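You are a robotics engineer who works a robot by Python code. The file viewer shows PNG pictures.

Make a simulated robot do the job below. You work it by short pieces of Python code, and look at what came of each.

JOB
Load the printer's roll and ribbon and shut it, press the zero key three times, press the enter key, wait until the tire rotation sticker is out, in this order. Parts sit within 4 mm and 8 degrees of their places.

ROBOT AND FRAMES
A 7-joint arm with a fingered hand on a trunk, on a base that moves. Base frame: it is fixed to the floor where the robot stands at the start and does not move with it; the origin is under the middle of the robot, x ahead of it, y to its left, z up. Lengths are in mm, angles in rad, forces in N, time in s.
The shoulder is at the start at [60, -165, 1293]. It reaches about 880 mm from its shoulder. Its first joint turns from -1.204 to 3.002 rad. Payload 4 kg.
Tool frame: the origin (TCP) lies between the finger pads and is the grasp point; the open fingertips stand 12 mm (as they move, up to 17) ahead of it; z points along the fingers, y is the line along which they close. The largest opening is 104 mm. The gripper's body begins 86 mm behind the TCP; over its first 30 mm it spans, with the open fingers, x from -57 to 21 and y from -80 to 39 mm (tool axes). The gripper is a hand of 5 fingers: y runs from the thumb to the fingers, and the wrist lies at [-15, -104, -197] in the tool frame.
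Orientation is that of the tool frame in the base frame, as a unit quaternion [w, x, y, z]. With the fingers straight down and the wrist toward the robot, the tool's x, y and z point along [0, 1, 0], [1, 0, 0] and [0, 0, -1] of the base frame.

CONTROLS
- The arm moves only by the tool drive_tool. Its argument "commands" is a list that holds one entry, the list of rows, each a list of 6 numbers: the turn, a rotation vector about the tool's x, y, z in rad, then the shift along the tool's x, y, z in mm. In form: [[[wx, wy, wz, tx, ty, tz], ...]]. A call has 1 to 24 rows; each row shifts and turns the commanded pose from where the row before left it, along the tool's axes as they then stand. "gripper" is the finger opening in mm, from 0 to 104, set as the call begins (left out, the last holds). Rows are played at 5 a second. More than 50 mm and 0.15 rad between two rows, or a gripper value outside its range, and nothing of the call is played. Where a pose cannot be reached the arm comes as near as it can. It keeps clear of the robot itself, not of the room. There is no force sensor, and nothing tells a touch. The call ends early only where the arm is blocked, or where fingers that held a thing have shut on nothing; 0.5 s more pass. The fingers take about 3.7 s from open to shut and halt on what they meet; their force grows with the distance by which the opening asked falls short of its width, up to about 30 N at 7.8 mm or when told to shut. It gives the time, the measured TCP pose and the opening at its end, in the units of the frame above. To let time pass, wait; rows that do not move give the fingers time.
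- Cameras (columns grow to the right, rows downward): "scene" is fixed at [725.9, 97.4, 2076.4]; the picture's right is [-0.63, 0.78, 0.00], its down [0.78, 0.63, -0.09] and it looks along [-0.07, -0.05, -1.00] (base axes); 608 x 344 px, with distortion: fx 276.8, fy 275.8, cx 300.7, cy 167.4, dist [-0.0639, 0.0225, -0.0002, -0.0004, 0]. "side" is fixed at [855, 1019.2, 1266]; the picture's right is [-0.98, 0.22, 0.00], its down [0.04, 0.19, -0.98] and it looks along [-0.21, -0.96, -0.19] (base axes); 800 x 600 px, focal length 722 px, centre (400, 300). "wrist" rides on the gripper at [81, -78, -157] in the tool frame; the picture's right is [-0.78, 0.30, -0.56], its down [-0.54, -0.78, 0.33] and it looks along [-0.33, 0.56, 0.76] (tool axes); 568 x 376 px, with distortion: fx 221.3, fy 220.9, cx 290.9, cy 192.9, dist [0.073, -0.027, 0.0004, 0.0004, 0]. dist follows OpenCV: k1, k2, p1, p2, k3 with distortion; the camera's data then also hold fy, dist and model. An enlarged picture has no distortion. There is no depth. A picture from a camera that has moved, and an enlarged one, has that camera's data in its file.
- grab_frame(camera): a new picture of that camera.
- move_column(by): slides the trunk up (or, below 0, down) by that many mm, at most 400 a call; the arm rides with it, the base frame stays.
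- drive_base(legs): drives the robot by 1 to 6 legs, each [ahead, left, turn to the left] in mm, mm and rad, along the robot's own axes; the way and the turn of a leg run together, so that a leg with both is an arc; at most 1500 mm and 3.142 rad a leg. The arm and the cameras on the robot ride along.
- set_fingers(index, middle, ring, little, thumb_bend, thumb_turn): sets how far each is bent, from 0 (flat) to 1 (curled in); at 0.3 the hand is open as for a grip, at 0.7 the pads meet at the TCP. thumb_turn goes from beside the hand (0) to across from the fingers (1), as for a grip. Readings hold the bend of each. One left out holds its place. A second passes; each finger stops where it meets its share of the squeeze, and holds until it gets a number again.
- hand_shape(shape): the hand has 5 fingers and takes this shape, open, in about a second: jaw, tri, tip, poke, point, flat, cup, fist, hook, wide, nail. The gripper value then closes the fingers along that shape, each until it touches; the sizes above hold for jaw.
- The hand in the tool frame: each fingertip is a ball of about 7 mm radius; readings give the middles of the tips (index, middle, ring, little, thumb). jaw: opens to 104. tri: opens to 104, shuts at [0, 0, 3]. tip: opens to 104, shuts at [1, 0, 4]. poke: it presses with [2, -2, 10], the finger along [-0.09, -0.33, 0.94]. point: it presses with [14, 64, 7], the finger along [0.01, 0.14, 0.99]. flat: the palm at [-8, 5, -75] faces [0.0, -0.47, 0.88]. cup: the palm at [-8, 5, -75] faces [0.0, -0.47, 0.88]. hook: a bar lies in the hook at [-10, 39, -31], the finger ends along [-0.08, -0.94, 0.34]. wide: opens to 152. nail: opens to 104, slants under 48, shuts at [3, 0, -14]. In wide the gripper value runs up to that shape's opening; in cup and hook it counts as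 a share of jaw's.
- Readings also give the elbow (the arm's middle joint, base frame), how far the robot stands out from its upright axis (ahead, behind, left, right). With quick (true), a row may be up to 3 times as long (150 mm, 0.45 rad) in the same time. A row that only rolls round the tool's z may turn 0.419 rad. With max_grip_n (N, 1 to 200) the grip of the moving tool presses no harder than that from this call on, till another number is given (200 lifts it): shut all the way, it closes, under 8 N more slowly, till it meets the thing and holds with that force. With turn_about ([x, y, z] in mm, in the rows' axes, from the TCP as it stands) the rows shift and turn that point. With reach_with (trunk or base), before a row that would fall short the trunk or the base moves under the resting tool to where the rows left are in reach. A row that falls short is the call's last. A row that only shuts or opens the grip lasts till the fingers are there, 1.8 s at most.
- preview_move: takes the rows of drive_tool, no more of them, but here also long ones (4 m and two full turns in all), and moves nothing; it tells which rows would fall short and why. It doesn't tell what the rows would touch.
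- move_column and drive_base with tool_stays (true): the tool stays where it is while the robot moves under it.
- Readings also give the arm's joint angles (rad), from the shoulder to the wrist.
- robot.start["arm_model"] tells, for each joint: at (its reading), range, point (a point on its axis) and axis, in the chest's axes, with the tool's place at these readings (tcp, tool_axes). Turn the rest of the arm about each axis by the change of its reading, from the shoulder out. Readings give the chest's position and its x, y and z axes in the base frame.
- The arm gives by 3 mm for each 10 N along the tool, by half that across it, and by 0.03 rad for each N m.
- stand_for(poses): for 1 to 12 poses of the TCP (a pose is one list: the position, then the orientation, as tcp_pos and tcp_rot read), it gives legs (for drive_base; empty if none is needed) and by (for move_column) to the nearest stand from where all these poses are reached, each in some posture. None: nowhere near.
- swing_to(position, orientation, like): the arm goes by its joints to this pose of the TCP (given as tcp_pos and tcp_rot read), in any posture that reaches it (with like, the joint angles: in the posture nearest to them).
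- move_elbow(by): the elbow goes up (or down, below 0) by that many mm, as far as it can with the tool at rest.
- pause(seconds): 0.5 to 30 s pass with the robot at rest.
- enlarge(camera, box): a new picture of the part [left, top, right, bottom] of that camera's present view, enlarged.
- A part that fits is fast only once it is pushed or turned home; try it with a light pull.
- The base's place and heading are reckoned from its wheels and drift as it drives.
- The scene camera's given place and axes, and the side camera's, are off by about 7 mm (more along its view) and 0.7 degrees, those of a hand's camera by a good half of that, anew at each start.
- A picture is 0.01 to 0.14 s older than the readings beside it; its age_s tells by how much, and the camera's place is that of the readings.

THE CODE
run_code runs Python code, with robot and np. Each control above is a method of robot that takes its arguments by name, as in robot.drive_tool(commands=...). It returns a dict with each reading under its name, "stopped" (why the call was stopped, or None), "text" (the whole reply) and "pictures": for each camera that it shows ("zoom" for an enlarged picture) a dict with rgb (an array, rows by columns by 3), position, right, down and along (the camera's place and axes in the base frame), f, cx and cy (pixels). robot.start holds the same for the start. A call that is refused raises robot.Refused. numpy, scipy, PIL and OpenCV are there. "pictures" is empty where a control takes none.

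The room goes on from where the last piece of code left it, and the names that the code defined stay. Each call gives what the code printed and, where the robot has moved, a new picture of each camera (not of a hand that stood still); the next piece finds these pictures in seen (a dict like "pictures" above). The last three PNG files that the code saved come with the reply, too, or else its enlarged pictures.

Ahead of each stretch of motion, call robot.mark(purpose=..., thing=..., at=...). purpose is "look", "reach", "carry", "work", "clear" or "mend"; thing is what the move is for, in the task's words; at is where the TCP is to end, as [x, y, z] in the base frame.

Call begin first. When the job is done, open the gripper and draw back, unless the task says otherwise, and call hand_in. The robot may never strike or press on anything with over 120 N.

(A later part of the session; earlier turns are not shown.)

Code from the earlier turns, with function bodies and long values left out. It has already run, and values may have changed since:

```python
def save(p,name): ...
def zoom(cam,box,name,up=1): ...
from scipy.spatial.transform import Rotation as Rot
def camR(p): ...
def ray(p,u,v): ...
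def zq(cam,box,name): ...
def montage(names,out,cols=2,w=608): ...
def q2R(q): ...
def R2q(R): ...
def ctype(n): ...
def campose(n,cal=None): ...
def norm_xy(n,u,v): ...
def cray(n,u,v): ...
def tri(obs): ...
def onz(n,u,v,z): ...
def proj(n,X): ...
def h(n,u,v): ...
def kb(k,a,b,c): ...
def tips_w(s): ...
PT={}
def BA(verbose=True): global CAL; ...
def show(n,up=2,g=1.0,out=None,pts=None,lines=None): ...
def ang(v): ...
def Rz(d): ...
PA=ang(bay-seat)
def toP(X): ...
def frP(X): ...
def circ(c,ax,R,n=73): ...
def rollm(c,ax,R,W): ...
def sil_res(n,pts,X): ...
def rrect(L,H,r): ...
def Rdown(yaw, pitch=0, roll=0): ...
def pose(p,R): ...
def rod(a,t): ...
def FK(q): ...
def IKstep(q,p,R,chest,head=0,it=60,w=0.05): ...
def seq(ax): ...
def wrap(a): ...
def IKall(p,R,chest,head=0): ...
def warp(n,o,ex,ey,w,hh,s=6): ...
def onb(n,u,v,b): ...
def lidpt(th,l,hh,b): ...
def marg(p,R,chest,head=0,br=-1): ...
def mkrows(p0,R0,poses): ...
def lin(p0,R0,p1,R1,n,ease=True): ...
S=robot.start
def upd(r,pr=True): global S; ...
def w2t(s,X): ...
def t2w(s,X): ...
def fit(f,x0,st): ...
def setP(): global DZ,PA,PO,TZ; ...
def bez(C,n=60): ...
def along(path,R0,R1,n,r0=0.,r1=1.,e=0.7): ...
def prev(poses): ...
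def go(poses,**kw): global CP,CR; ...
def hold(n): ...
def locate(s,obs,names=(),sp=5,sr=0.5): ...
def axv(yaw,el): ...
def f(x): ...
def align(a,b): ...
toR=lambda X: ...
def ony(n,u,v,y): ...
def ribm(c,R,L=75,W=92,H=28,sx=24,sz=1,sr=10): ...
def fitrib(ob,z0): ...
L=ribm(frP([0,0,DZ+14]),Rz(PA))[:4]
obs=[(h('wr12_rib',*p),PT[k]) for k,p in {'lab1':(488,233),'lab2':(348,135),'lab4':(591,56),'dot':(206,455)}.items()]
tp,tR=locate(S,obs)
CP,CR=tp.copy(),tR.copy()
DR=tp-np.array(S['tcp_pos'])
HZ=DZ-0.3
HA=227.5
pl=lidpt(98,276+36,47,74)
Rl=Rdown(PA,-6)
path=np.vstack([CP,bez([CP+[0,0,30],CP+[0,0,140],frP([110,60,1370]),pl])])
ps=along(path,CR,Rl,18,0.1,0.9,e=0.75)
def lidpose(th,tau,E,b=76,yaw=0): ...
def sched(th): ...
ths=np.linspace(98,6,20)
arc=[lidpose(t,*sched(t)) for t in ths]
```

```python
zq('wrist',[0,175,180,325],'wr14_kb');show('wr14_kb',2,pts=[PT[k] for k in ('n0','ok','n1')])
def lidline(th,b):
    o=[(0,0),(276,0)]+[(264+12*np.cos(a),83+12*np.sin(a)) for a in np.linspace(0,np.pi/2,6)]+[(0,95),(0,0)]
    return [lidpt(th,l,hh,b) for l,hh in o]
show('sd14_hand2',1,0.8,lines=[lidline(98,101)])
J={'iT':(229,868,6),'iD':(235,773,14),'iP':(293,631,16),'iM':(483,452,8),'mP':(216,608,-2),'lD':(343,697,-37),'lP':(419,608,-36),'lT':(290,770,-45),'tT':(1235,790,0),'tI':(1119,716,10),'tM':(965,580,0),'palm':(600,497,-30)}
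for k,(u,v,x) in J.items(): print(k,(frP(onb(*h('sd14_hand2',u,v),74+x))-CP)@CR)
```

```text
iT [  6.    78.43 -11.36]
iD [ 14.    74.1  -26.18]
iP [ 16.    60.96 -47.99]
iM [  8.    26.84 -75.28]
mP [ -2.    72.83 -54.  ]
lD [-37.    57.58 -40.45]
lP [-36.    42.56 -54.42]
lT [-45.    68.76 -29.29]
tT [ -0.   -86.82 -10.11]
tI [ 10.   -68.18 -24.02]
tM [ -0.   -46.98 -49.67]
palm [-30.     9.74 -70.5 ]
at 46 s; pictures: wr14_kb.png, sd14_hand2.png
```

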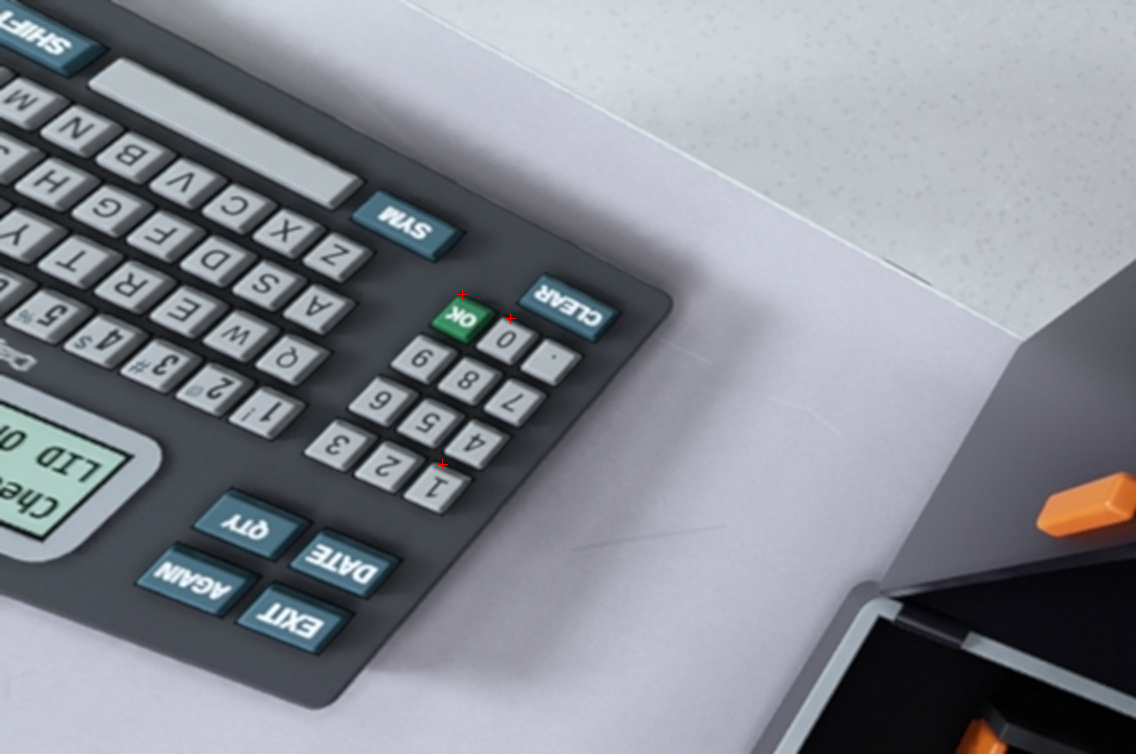

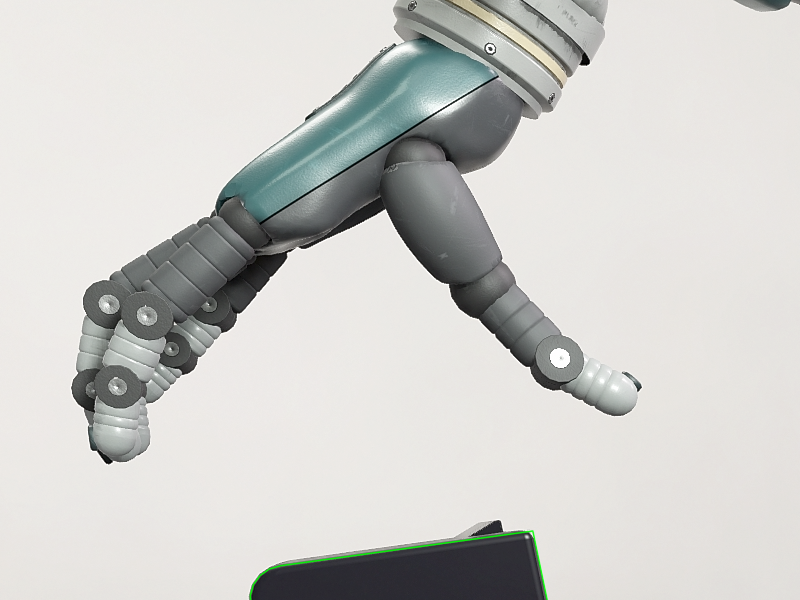

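```python
obs=[(h('wr14_kb',*p),PT[k]) for k,p in {'n0':(506,339),'ok':(461,318),'n1':(437,486),'hg2':(965,642)}.items()]+[(h('wr14_lid',426,550),PT['hg1']),(h('wr14_lid',247,533),PT['g2r']),(h('wr14_lid',397,388),lidpt(98,275.5,0,100.5))]
tp,tR=locate(S,obs);print((tp-CP)@CR)
CP=0.5*(tp+CP+CR@[0,-3,3]);CR=tR.copy();DR=CP-np.array(S['tcp_pos'])
def sched(th):
    u=np.clip((98-th)/55,0,1);u=1-(1-u)**2
    return 2+19*u,(-40-5*u,-23+12*u)
ths=np.linspace(98,6,22);arc=[lidpose(t,*sched(t)) for t in ths]
if prev(arc):
    go(lin(CP,CR,*arc[0],5))
    upd(robot.set_fingers(index=0.2,middle=0.21,ring=0.2,little=0.0,thumb_bend=0.3))
zq('side',[30,80,210,215],'sd15');show('sd15',1,0.8,pts=CP+np.array(S['fingertips'])@CR.T,lines=[lidline(98,76)])
zq('wrist',[150,110,410,376],'wr15');show('wr15',2,0.6)
```

```text
true-read [ 3.77  4.14  2.01  0.1  -0.5   0.44] res [ 0.28  0.93  0.26  0.52  0.37 10.5   0.09]
[ 0.44 -1.92 -0.23]
max step 59.2 0.081
every row is in reach
fingertips at the last pose, as now bent (base frame): [[695.0, -35.0, 1135.0], [699.0, -51.0, 1134.0], [699.0, -69.0, 1134.0], [683.0, -88.0, 1136.0], [621.0, -53.0, 989.0]]
{'stopped': None, 'time': 48.4, 'tcp_pos': [986.1, 5.0, 1234.1], 'tcp_rot': [-0.059, 0.646, 0.758, -0.069], 'finger_gap': 152.2, 'fingertips': [[6.1, 81.8, -13.5], [-10.5, 82.6, -12.9], [-28.5, 82.8, -16.7], [-44.6, 77.0, -36.8], [0.3, -82.6, -16.3]], 'joint angles': [1.735, 0.586, -1.677, 0.93, 1.569, -1.189, 0.267], 'elbow': [616.4, -126.9, 1426.7], 'chest position': [249.6, 183.2, 1380.2], 'robot x, y, heading': [244.6, 188.0, 0.072]}
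err [-5.74 -4.23  1.32] [-0.05  0.41 -0.34]
{'stopped': None, 'time': 49.6, 'tcp_pos': [986.3, 5.2, 1234.2], 'tcp_rot': [-0.06, 0.646, 0.758, -0.068], 'finger_gap': 117.8, 'fingertips': [[8.4, 73.8, -5.3], [-11.4, 76.2, -2.6], [-29.9, 76.3, -7.6], [-53.4, 76.9, -37.7], [-17.1, -56.3, -0.4]], 'joint angles': [1.735, 0.586, -1.677, 0.929, 1.569, -1.189, 0.267], 'elbow': [616.4, -126.9, 1426.7], 'chest position': [249.7, 183.2, 1380.2], 'robot x, y, heading': [244.6, 188.0, 0.072]}
at 50 s; pictures: scene, wrist, side, sd15.png, wr15.png
```

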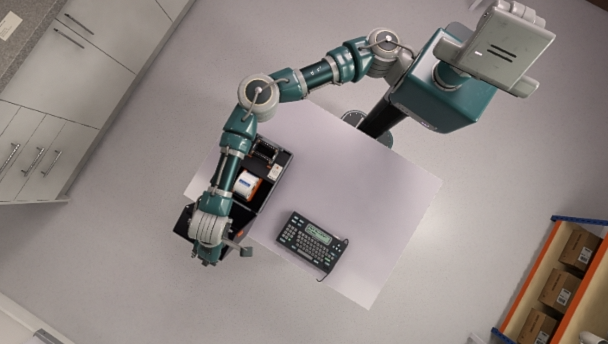

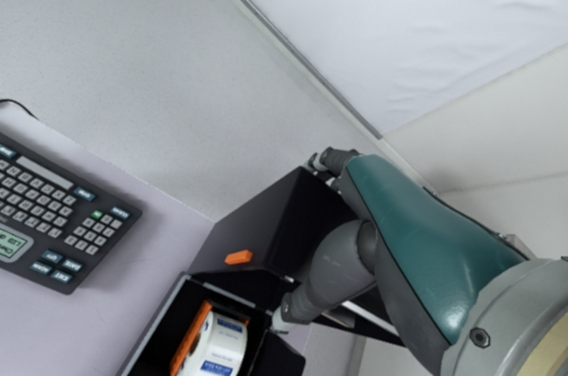

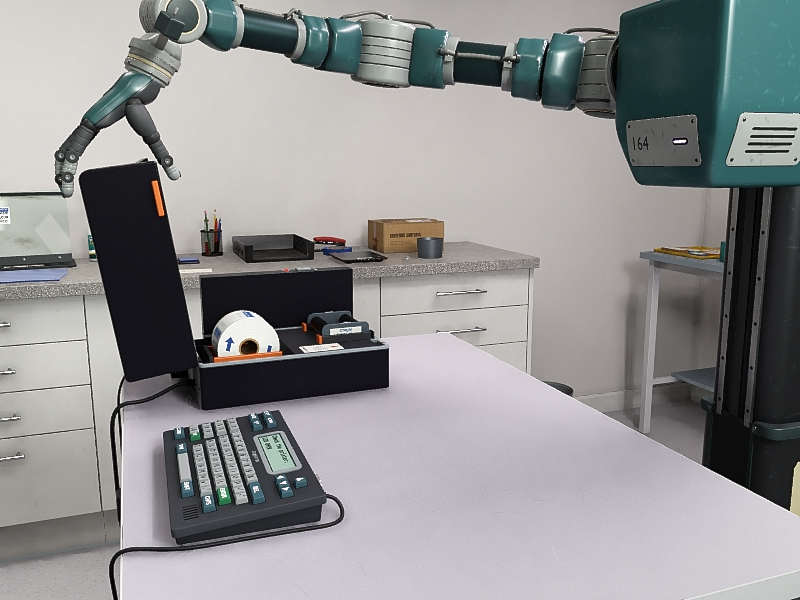

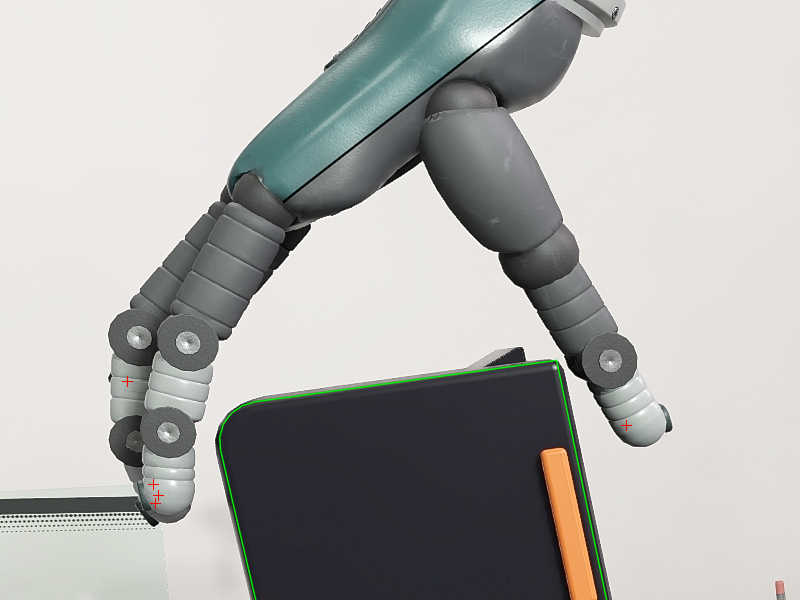

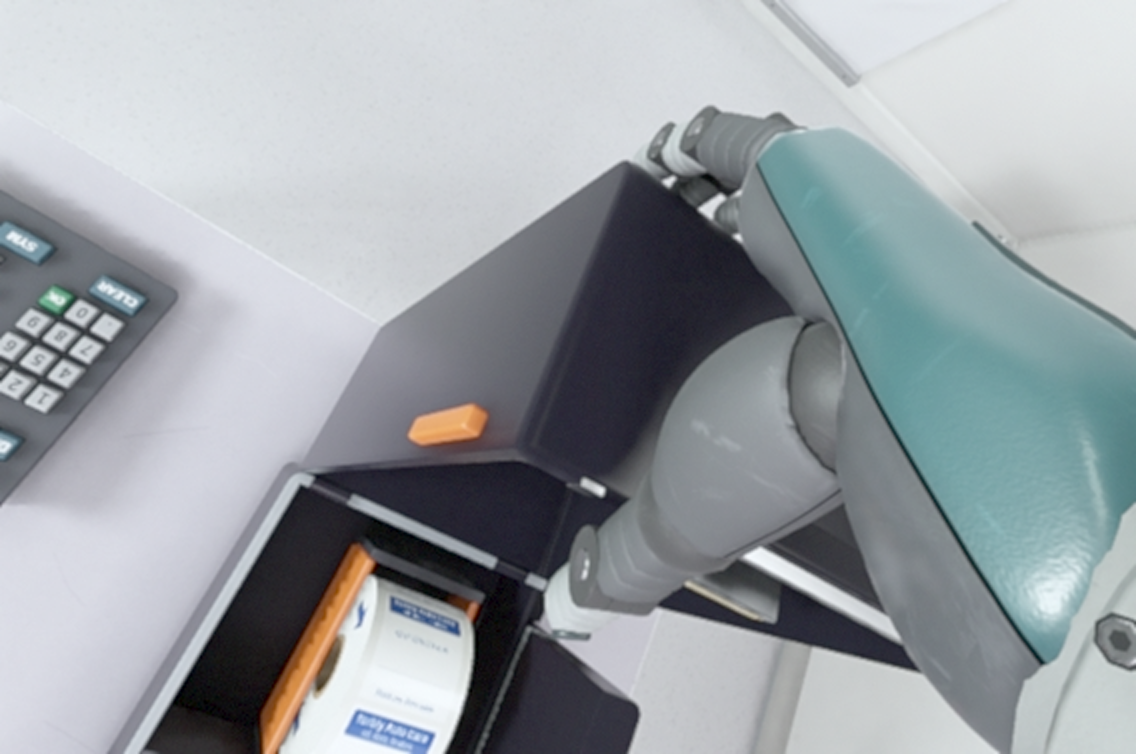

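```python
print((tri([('sd15',640,420),h('wr15',574,608)])[0]-CP)@CR,(tri([('sd15',611,360),h('wr15',584,565)])[0]-CP)@CR,(tri([('sd15',169,433),h('wr15',661,145)])[0]-CP)@CR)
def sched(th):
    u=np.clip((98-th)/55,0,1);u=1-(1-u)**2
    return 2+20*u,(-40-5*u,-23+10*u),76+9*np.clip((98-th)/25,0,1)
full=[lidpose(t,*sched(t)) for t in np.linspace(96,6,24)]
ok=prev(full)
t=np.arange(1,17)/16;t=0.45*t+0.55*(3*t*t-2*t**3)
ps=[lidpose(a,*sched(a)) for a in 98-50*t]
robot.mark(purpose='work',thing='printer lid',at=(full[-1][0]-DR).tolist())
if ok and prev(ps): go(ps)
zq('side',[160,60,420,255],'sd16');show('sd16',1,0.7,pts=CP+np.array(S['fingertips'])@CR.T,lines=[lidline(48,101)])
zq('wrist',[150,110,410,376],'wr16');show('wr16',2,0.6)
```

```text
[-20.15 -62.97  -1.02] [ -7.36 -56.86 -20.1 ] [ 10.2   65.87 -20.6 ]
max step 17.7 0.068
every row is in reach
fingertips at the last pose, as now bent (base frame): [[701.0, -23.0, 1123.0], [708.0, -41.0, 1123.0], [707.0, -60.0, 1125.0], [685.0, -88.0, 1140.0], [648.0, -56.0, 1005.0]]
max step 17.6 0.048
every row is in reach
fingertips at the last pose, as now bent (base frame): [[841.0, -1.0, 1230.0], [847.0, -19.0, 1228.0], [849.0, -38.0, 1232.0], [844.0, -63.0, 1260.0], [726.0, -44.0, 1181.0]]
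{'stopped': None, 'time': 53.4, 'tcp_pos': [775.5, -19.7, 1199.4], 'tcp_rot': [0.109, 0.64, 0.749, 0.13], 'finger_gap': 118.8, 'fingertips': [[6.4, 72.9, -3.9], [-10.7, 75.3, 1.2], [-28.3, 74.1, -4.4], [-52.7, 75.6, -35.9], [-18.7, -58.2, -1.1]], 'joint angles': [1.667, 1.419, -1.77, 2.29, 0.642, -0.881, 1.148], 'elbow': [411.4, -303.2, 1382.7], 'chest position': [247.4, 180.9, 1377.8], 'robot x, y, heading': [244.6, 188.0, 0.072]}
err [-5.96 -3.01  2.01] [ 0.08  0.65 -0.45]
at 53 s; pictures: scene, wrist, side, sd16.png, wr16.png
```

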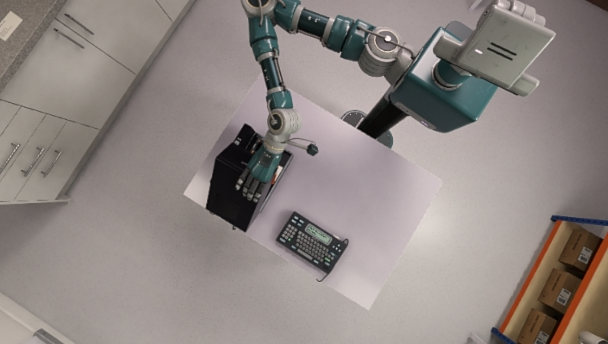

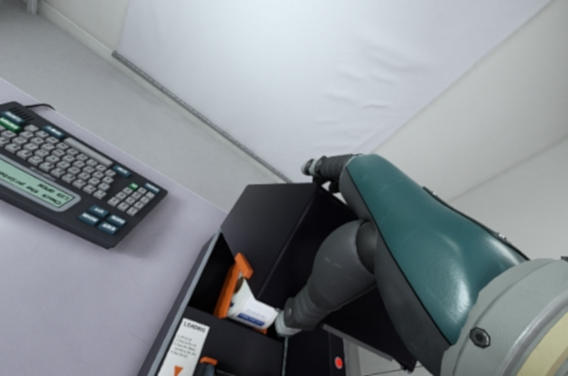

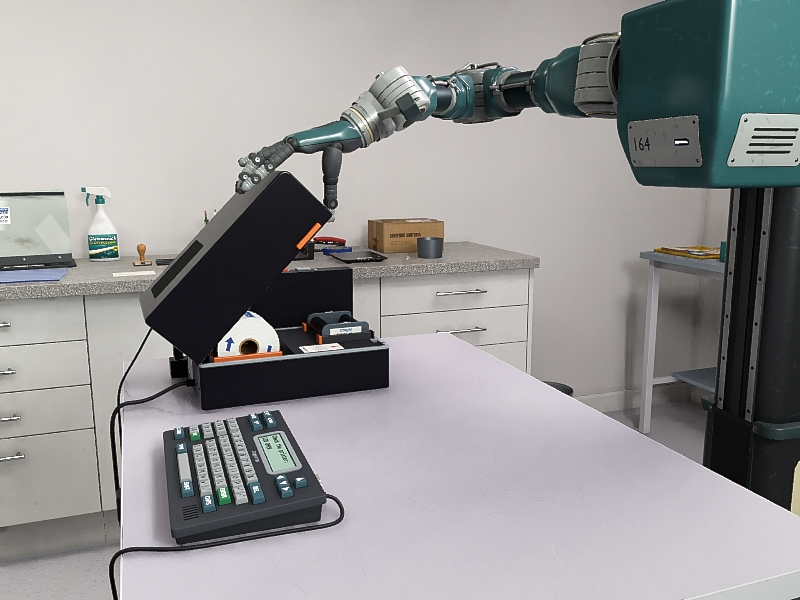

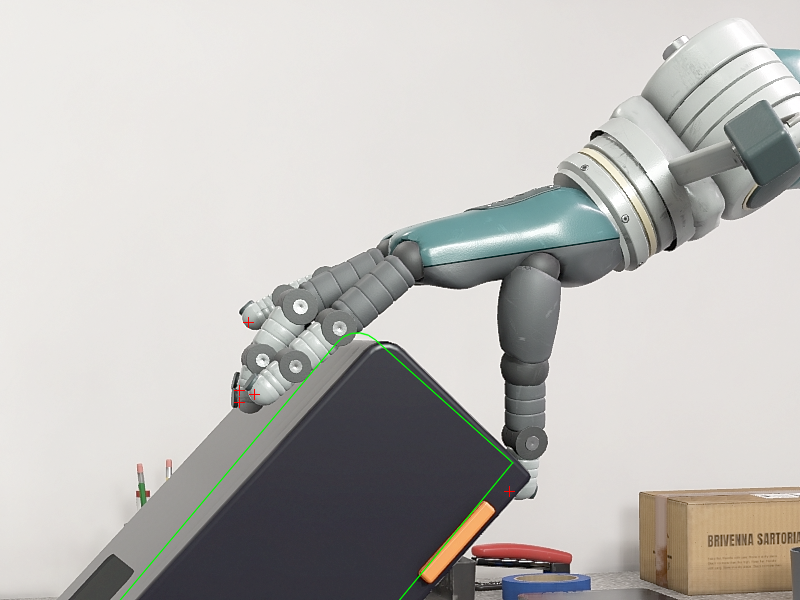

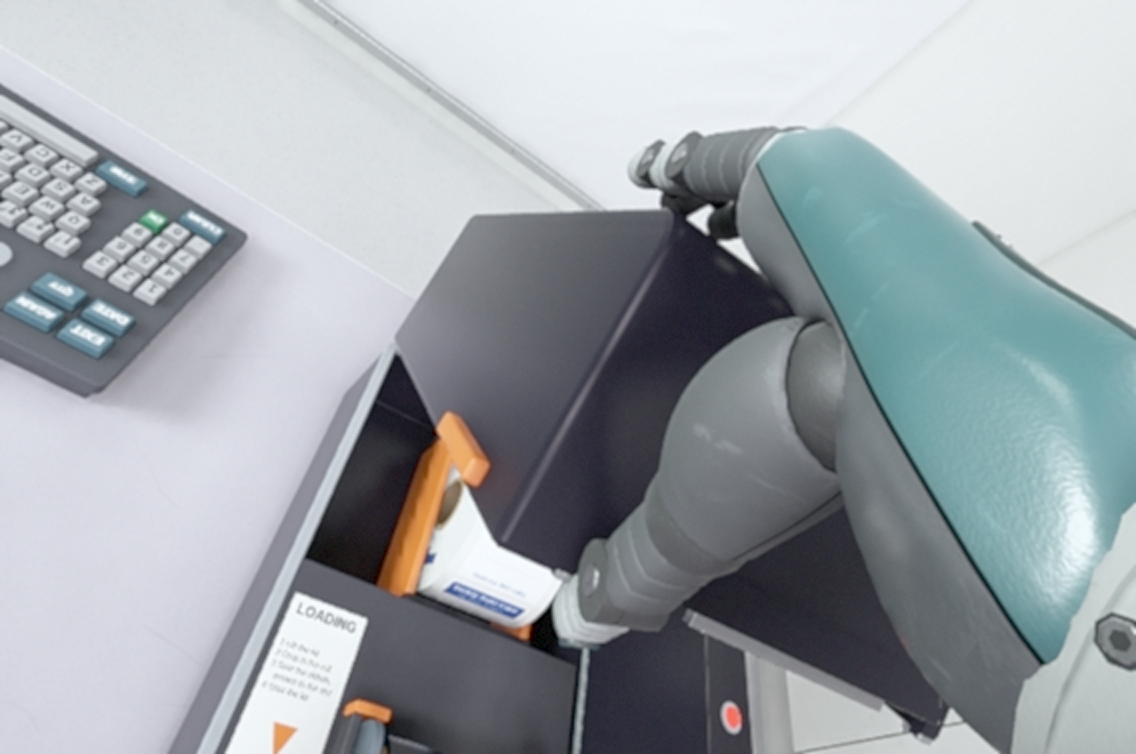

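```python
def sched2(th):
    u=np.clip((48-th)/12,0,1);v=np.clip((25-th)/15,0,1)
    return 22-3*v,(-45-1*u,-13-4*u),85+2*v
t=np.arange(1,16)/15;t=0.4*t+0.6*(3*t*t-2*t**3)
ps=[lidpose(a,*sched2(a)) for a in 48-38.5*t]
if prev(ps): go(ps)
zq('side',[290,210,510,375],'sd17');show('sd17',2,0.7,pts=CP+np.array(S['fingertips'])@CR.T,lines=[lidline(9.5,101)])
zq('wrist',[150,110,410,376],'wr17');show('wr17',2,0.6)
```

```text
max step 14.3 0.066
every row is in reach
fingertips at the last pose, as now bent (base frame): [[709.0, -21.0, 1136.0], [717.0, -37.0, 1135.0], [714.0, -56.0, 1137.0], [692.0, -84.0, 1154.0], [653.0, -56.0, 1020.0]]
{'stopped': None, 'time': 56.8, 'tcp_pos': [675.1, -33.1, 1069.9], 'tcp_rot': [0.326, 0.56, 0.655, 0.388], 'finger_gap': 122.2, 'fingertips': [[6.4, 72.9, -3.9], [-10.7, 75.3, 1.2], [-28.3, 74.1, -4.4], [-52.7, 75.6, -35.9], [-20.0, -60.5, -3.2]], 'joint angles': [0.958, 1.314, -2.178, 2.152, -1.37, -1.45, 2.379], 'elbow': [416.4, -295.0, 1313.2], 'chest position': [245.4, 180.9, 1379.2], 'robot x, y, heading': [244.7, 188.0, 0.072]}
err [-10.    -2.38   2.97] [ 0.33  0.65 -0.26]
at 57 s; pictures: scene, wrist, side, sd17.png, wr17.png
```

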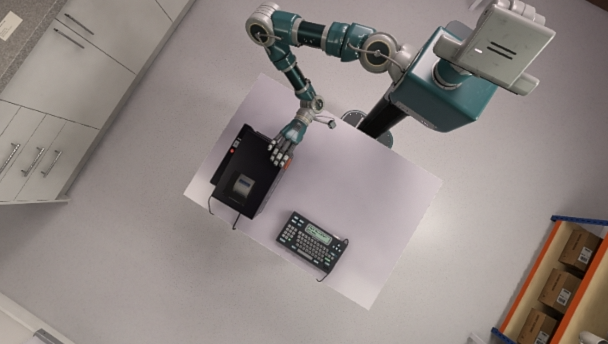

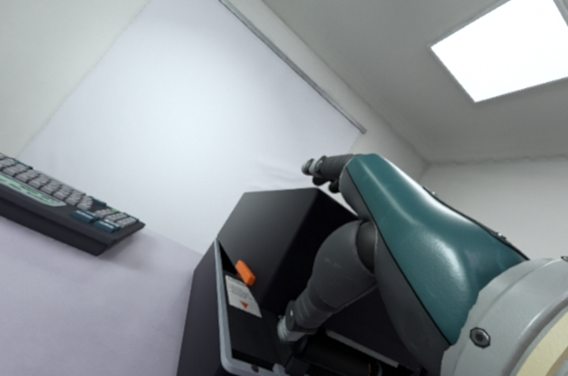

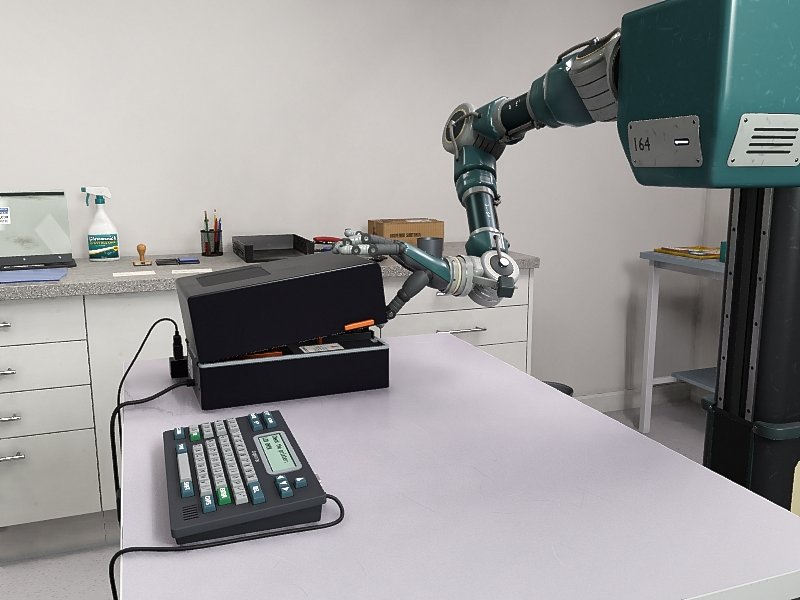

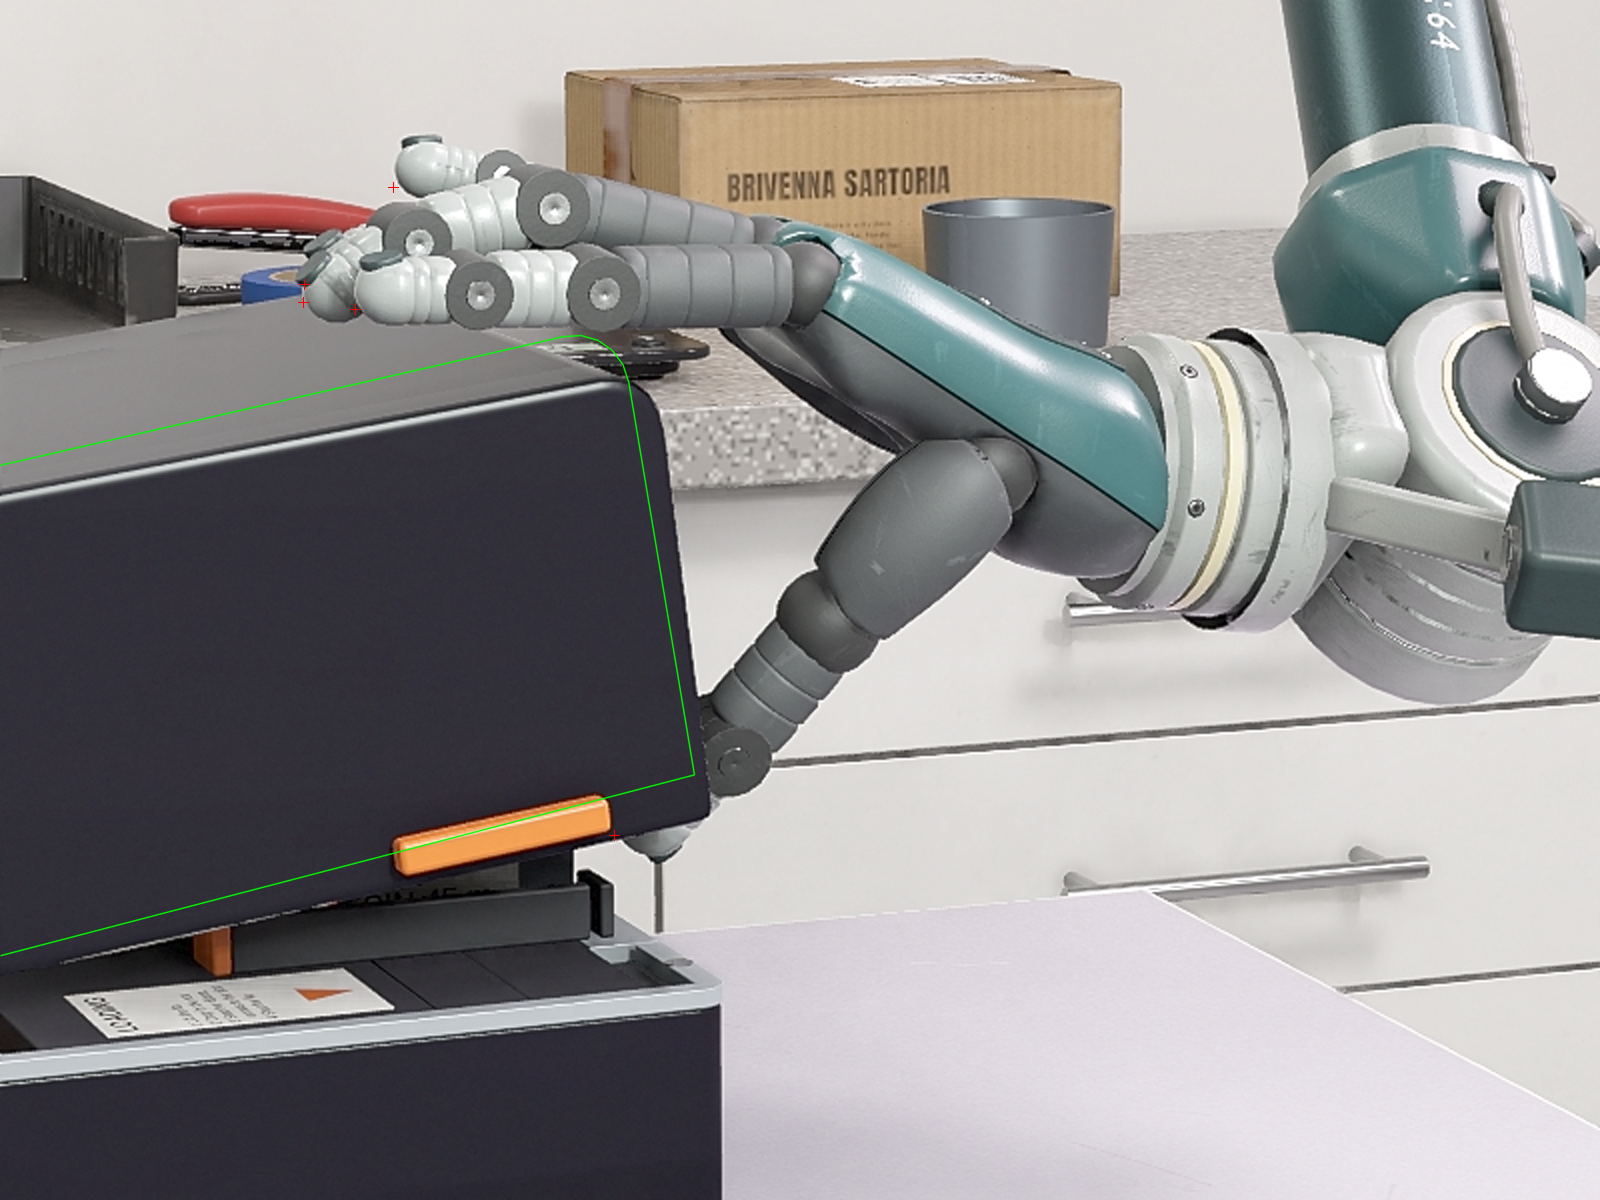

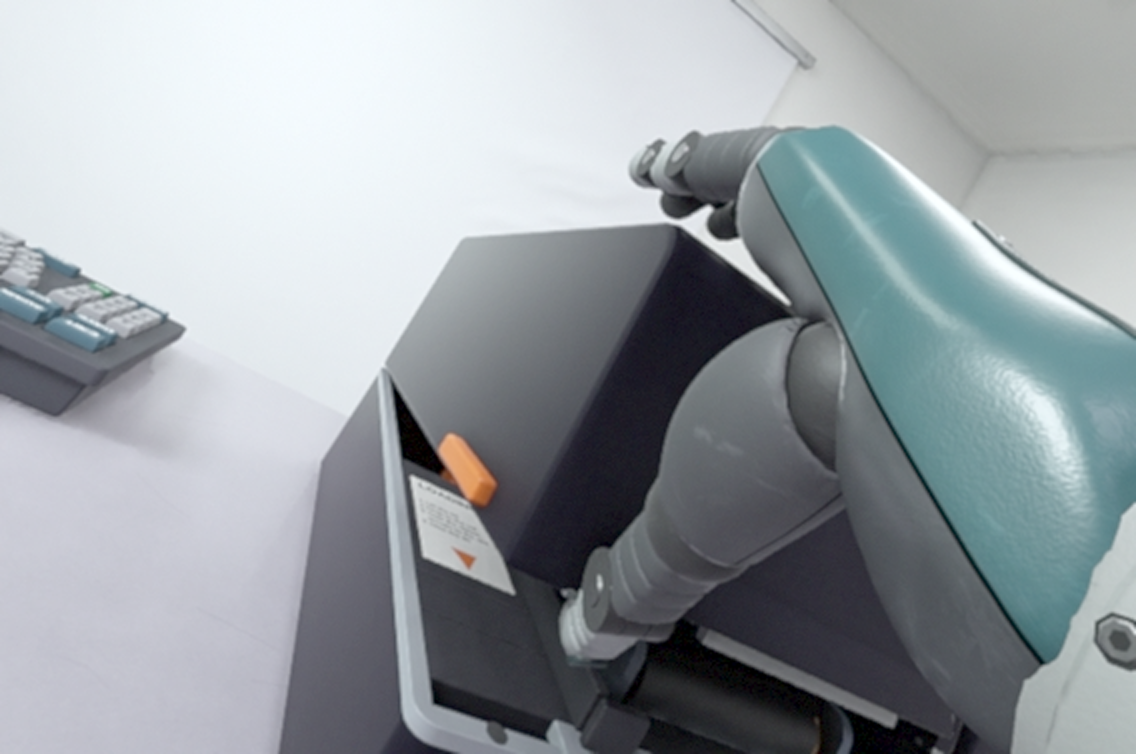

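```python
obs=[(h('wr17',*p),PT[k]) for k,p in {'lab1':(515,594),'lab2':(423,557),'lab3':(410,474),'dot':(497,732)}.items()]
tp,tR=locate(S,obs);print(toP(tp),toP(CP))
th_=tri([h('sd17',662,822),h('wr17',588,630)]);print('thumb',toP(th_[0]),th_[1])
print('IP',toP(tri([h('sd17',733,761),h('wr17',601,583)])[0]))
print('nail',onb(*h('sd17',662,863),toP(th_[0])[1]),'edge',onb(*h('sd17',708,816),101))
print('idx',toP(tri([h('sd17',390,293),h('wr17',645,172)])[0]),onb(*h('sd17',390,293),93),onb(*h('sd17',603,293),102),'mid',onb(*h('sd17',332,295),76))
```

```text
true-read [2.32 3.15 2.27 0.07 0.09 0.07] res [0.15 0.34 0.17 0.15]
[ -15.27   89.02 1072.17] [  -7.83   87.   1066.93]
thumb [ -48.54   71.29 1018.45] [0.2, 0.2]
IP [ -59.88   83.14 1033.64]
nail [ -48.54   71.29 1009.39] edge [ -47.63  101.   1025.74]
idx [  17.86   97.83 1136.27] [  16.32   93.   1135.76] [ -25.33  102.   1134.83] mid [  23.15   76.   1133.79]
at 57 s; pictures: none, as the robot has not moved
```

```python
CP,CR=tp.copy(),tR.copy();DR=tp-np.array(S['tcp_pos'])
Tt=CR.T@(th_[0]-CP);R17=CR.copy()
def tpose(a,z,dp):
    R=R17@Rot.from_euler('x',-dp,degrees=True).as_matrix();return frP([a,71.3,z])-R@Tt,R
ps=[tpose(*w) for w in [(-48.3,1016,0),(-48.3,1012,0),(-48.4,1008,0),(-48.6,1004.5,0),(-50,1002.3,-.5),(-53,1001.5,-1.3),(-56.5,1001,-2.3),(-60.5,1000,-3.5),(-65,997,-5.5),(-69,993,-7.5),(-71,989.5,-9),(-72,987,-9.5)]]
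if prev(ps): go(ps)
zq('side',[290,230,510,395],'sd18');show('sd18',1,0.7,lines=[lidline(0,101)])
zq('scene',[275,208,355,280],'sc18_kb');show('sc18_kb',2)
zq('wrist',[150,110,410,376],'wr18');show('wr18',2,0.6)
```

```text
max step 5.8 0.035
every row is in reach
fingertips at the last pose, as now bent (base frame): [[704.0, -21.0, 1092.0], [712.0, -38.0, 1091.0], [710.0, -57.0, 1094.0], [691.0, -84.0, 1114.0], [627.0, -62.0, 987.0]]
{'stopped': None, 'time': 60.4, 'tcp_pos': [663.2, -35.8, 1033.2], 'tcp_rot': [0.283, 0.585, 0.684, 0.332], 'finger_gap': 118.3, 'fingertips': [[6.4, 72.9, -3.9], [-10.7, 75.3, 1.2], [-28.3, 74.1, -4.4], [-52.7, 75.6, -35.9], [-19.0, -58.1, -0.6]], 'joint angles': [0.934, 1.319, -2.18, 2.152, -1.276, -1.354, 2.358], 'elbow': [410.4, -294.5, 1311.9], 'chest position': [244.3, 182.6, 1379.0], 'robot x, y, heading': [244.6, 188.0, 0.072]}
err [ 0.66 -3.41 -1.3 ] [-0.38 -0.44 -0.31]
at 60 s; pictures: scene, wrist, side, sd18.png, sc18_kb.png, wr18.png
```

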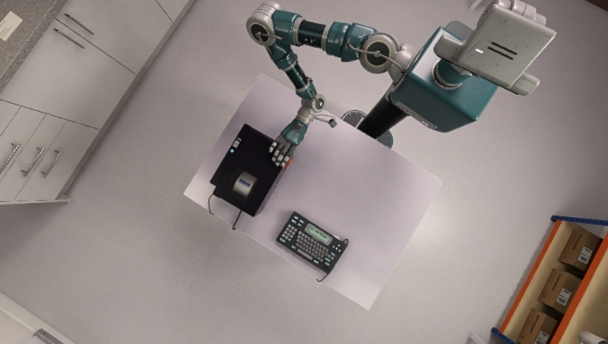

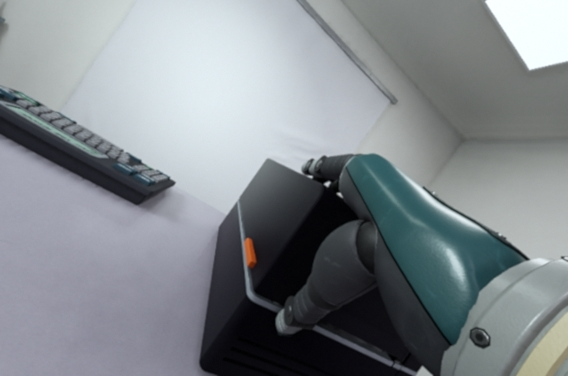

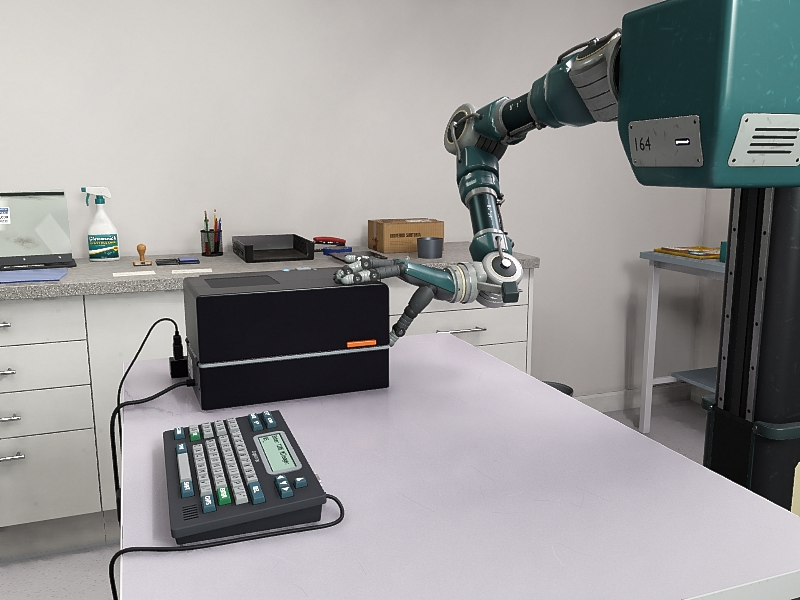

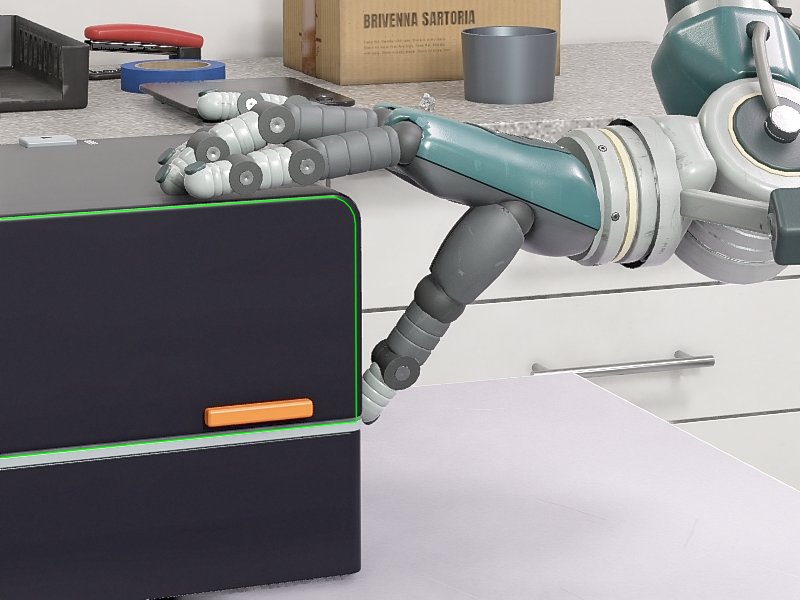

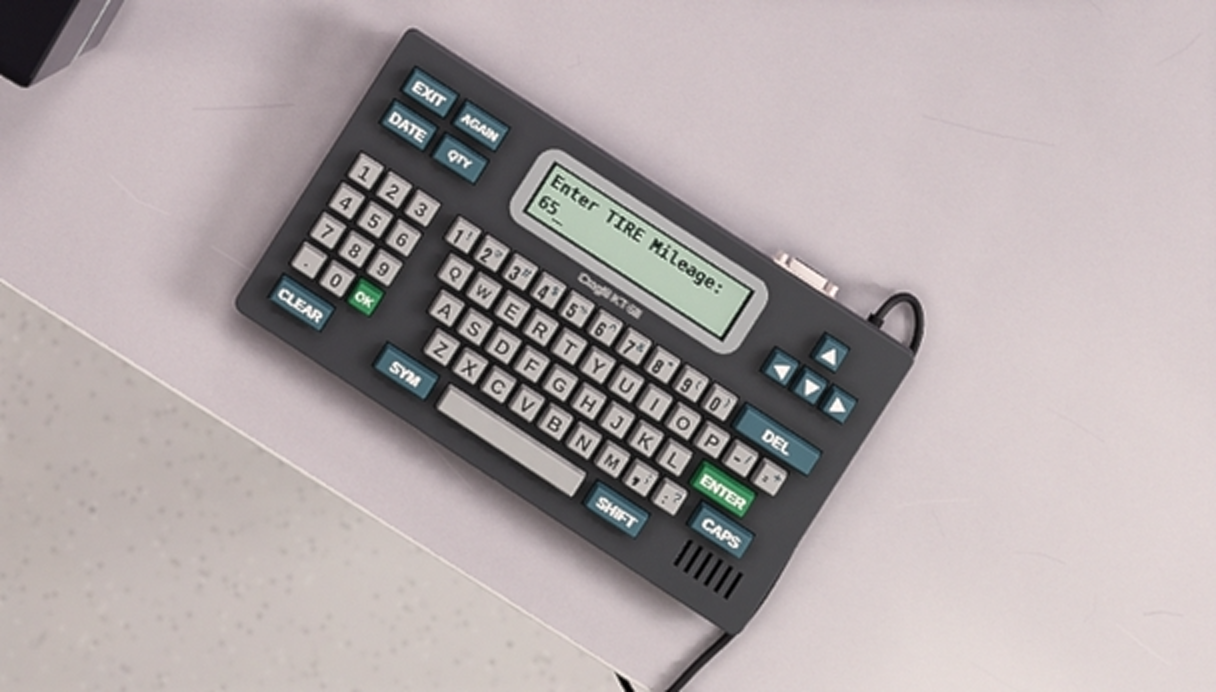

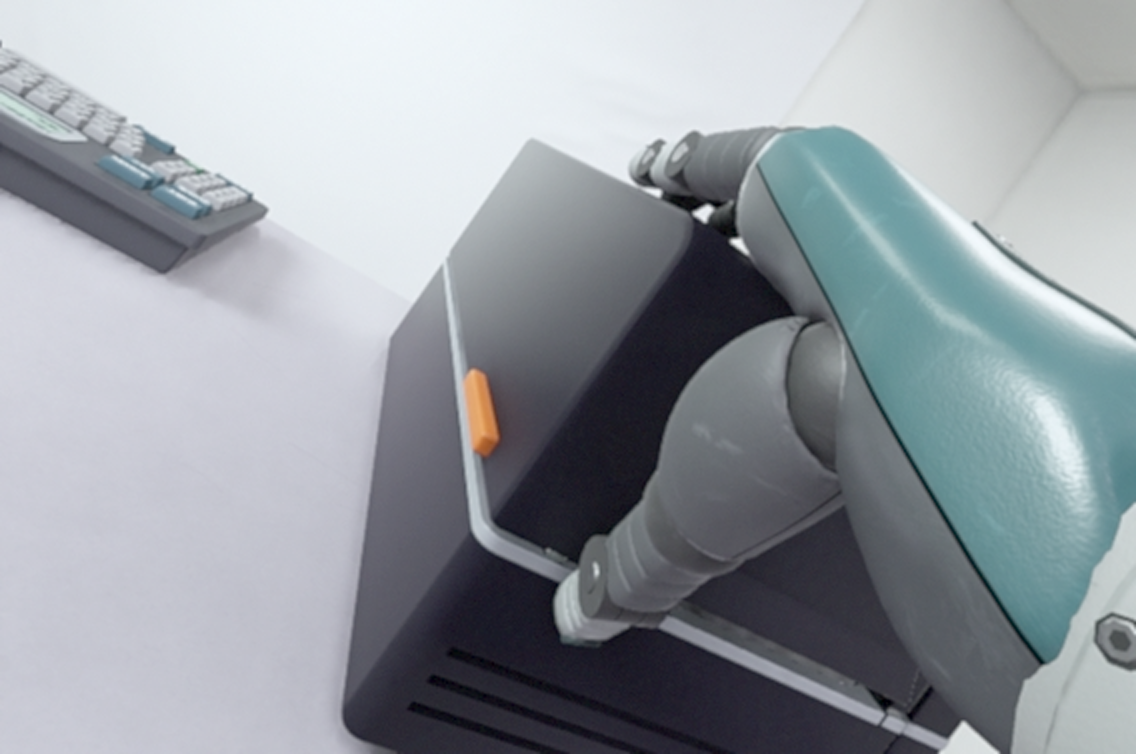

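```python
zq('side',[340,325,400,370],'sd18a');zq('side',[185,340,245,385],'sd18b');zq('scene',[215,125,265,160],'sc18c');zq('wrist',[235,270,335,335],'wr18d');montage(['sd18a','sd18b','sc18c','wr18d'],'m1.png')
zq('scene',[308,242,343,268],'sc18_keys');show('sc18_keys',2)
zq('side',[200,455,290,522],'sd18_keys');show('sd18_keys',2)
```

```text
at 60 s; pictures: m1.png, sc18_keys.png, sd18_keys.png
```

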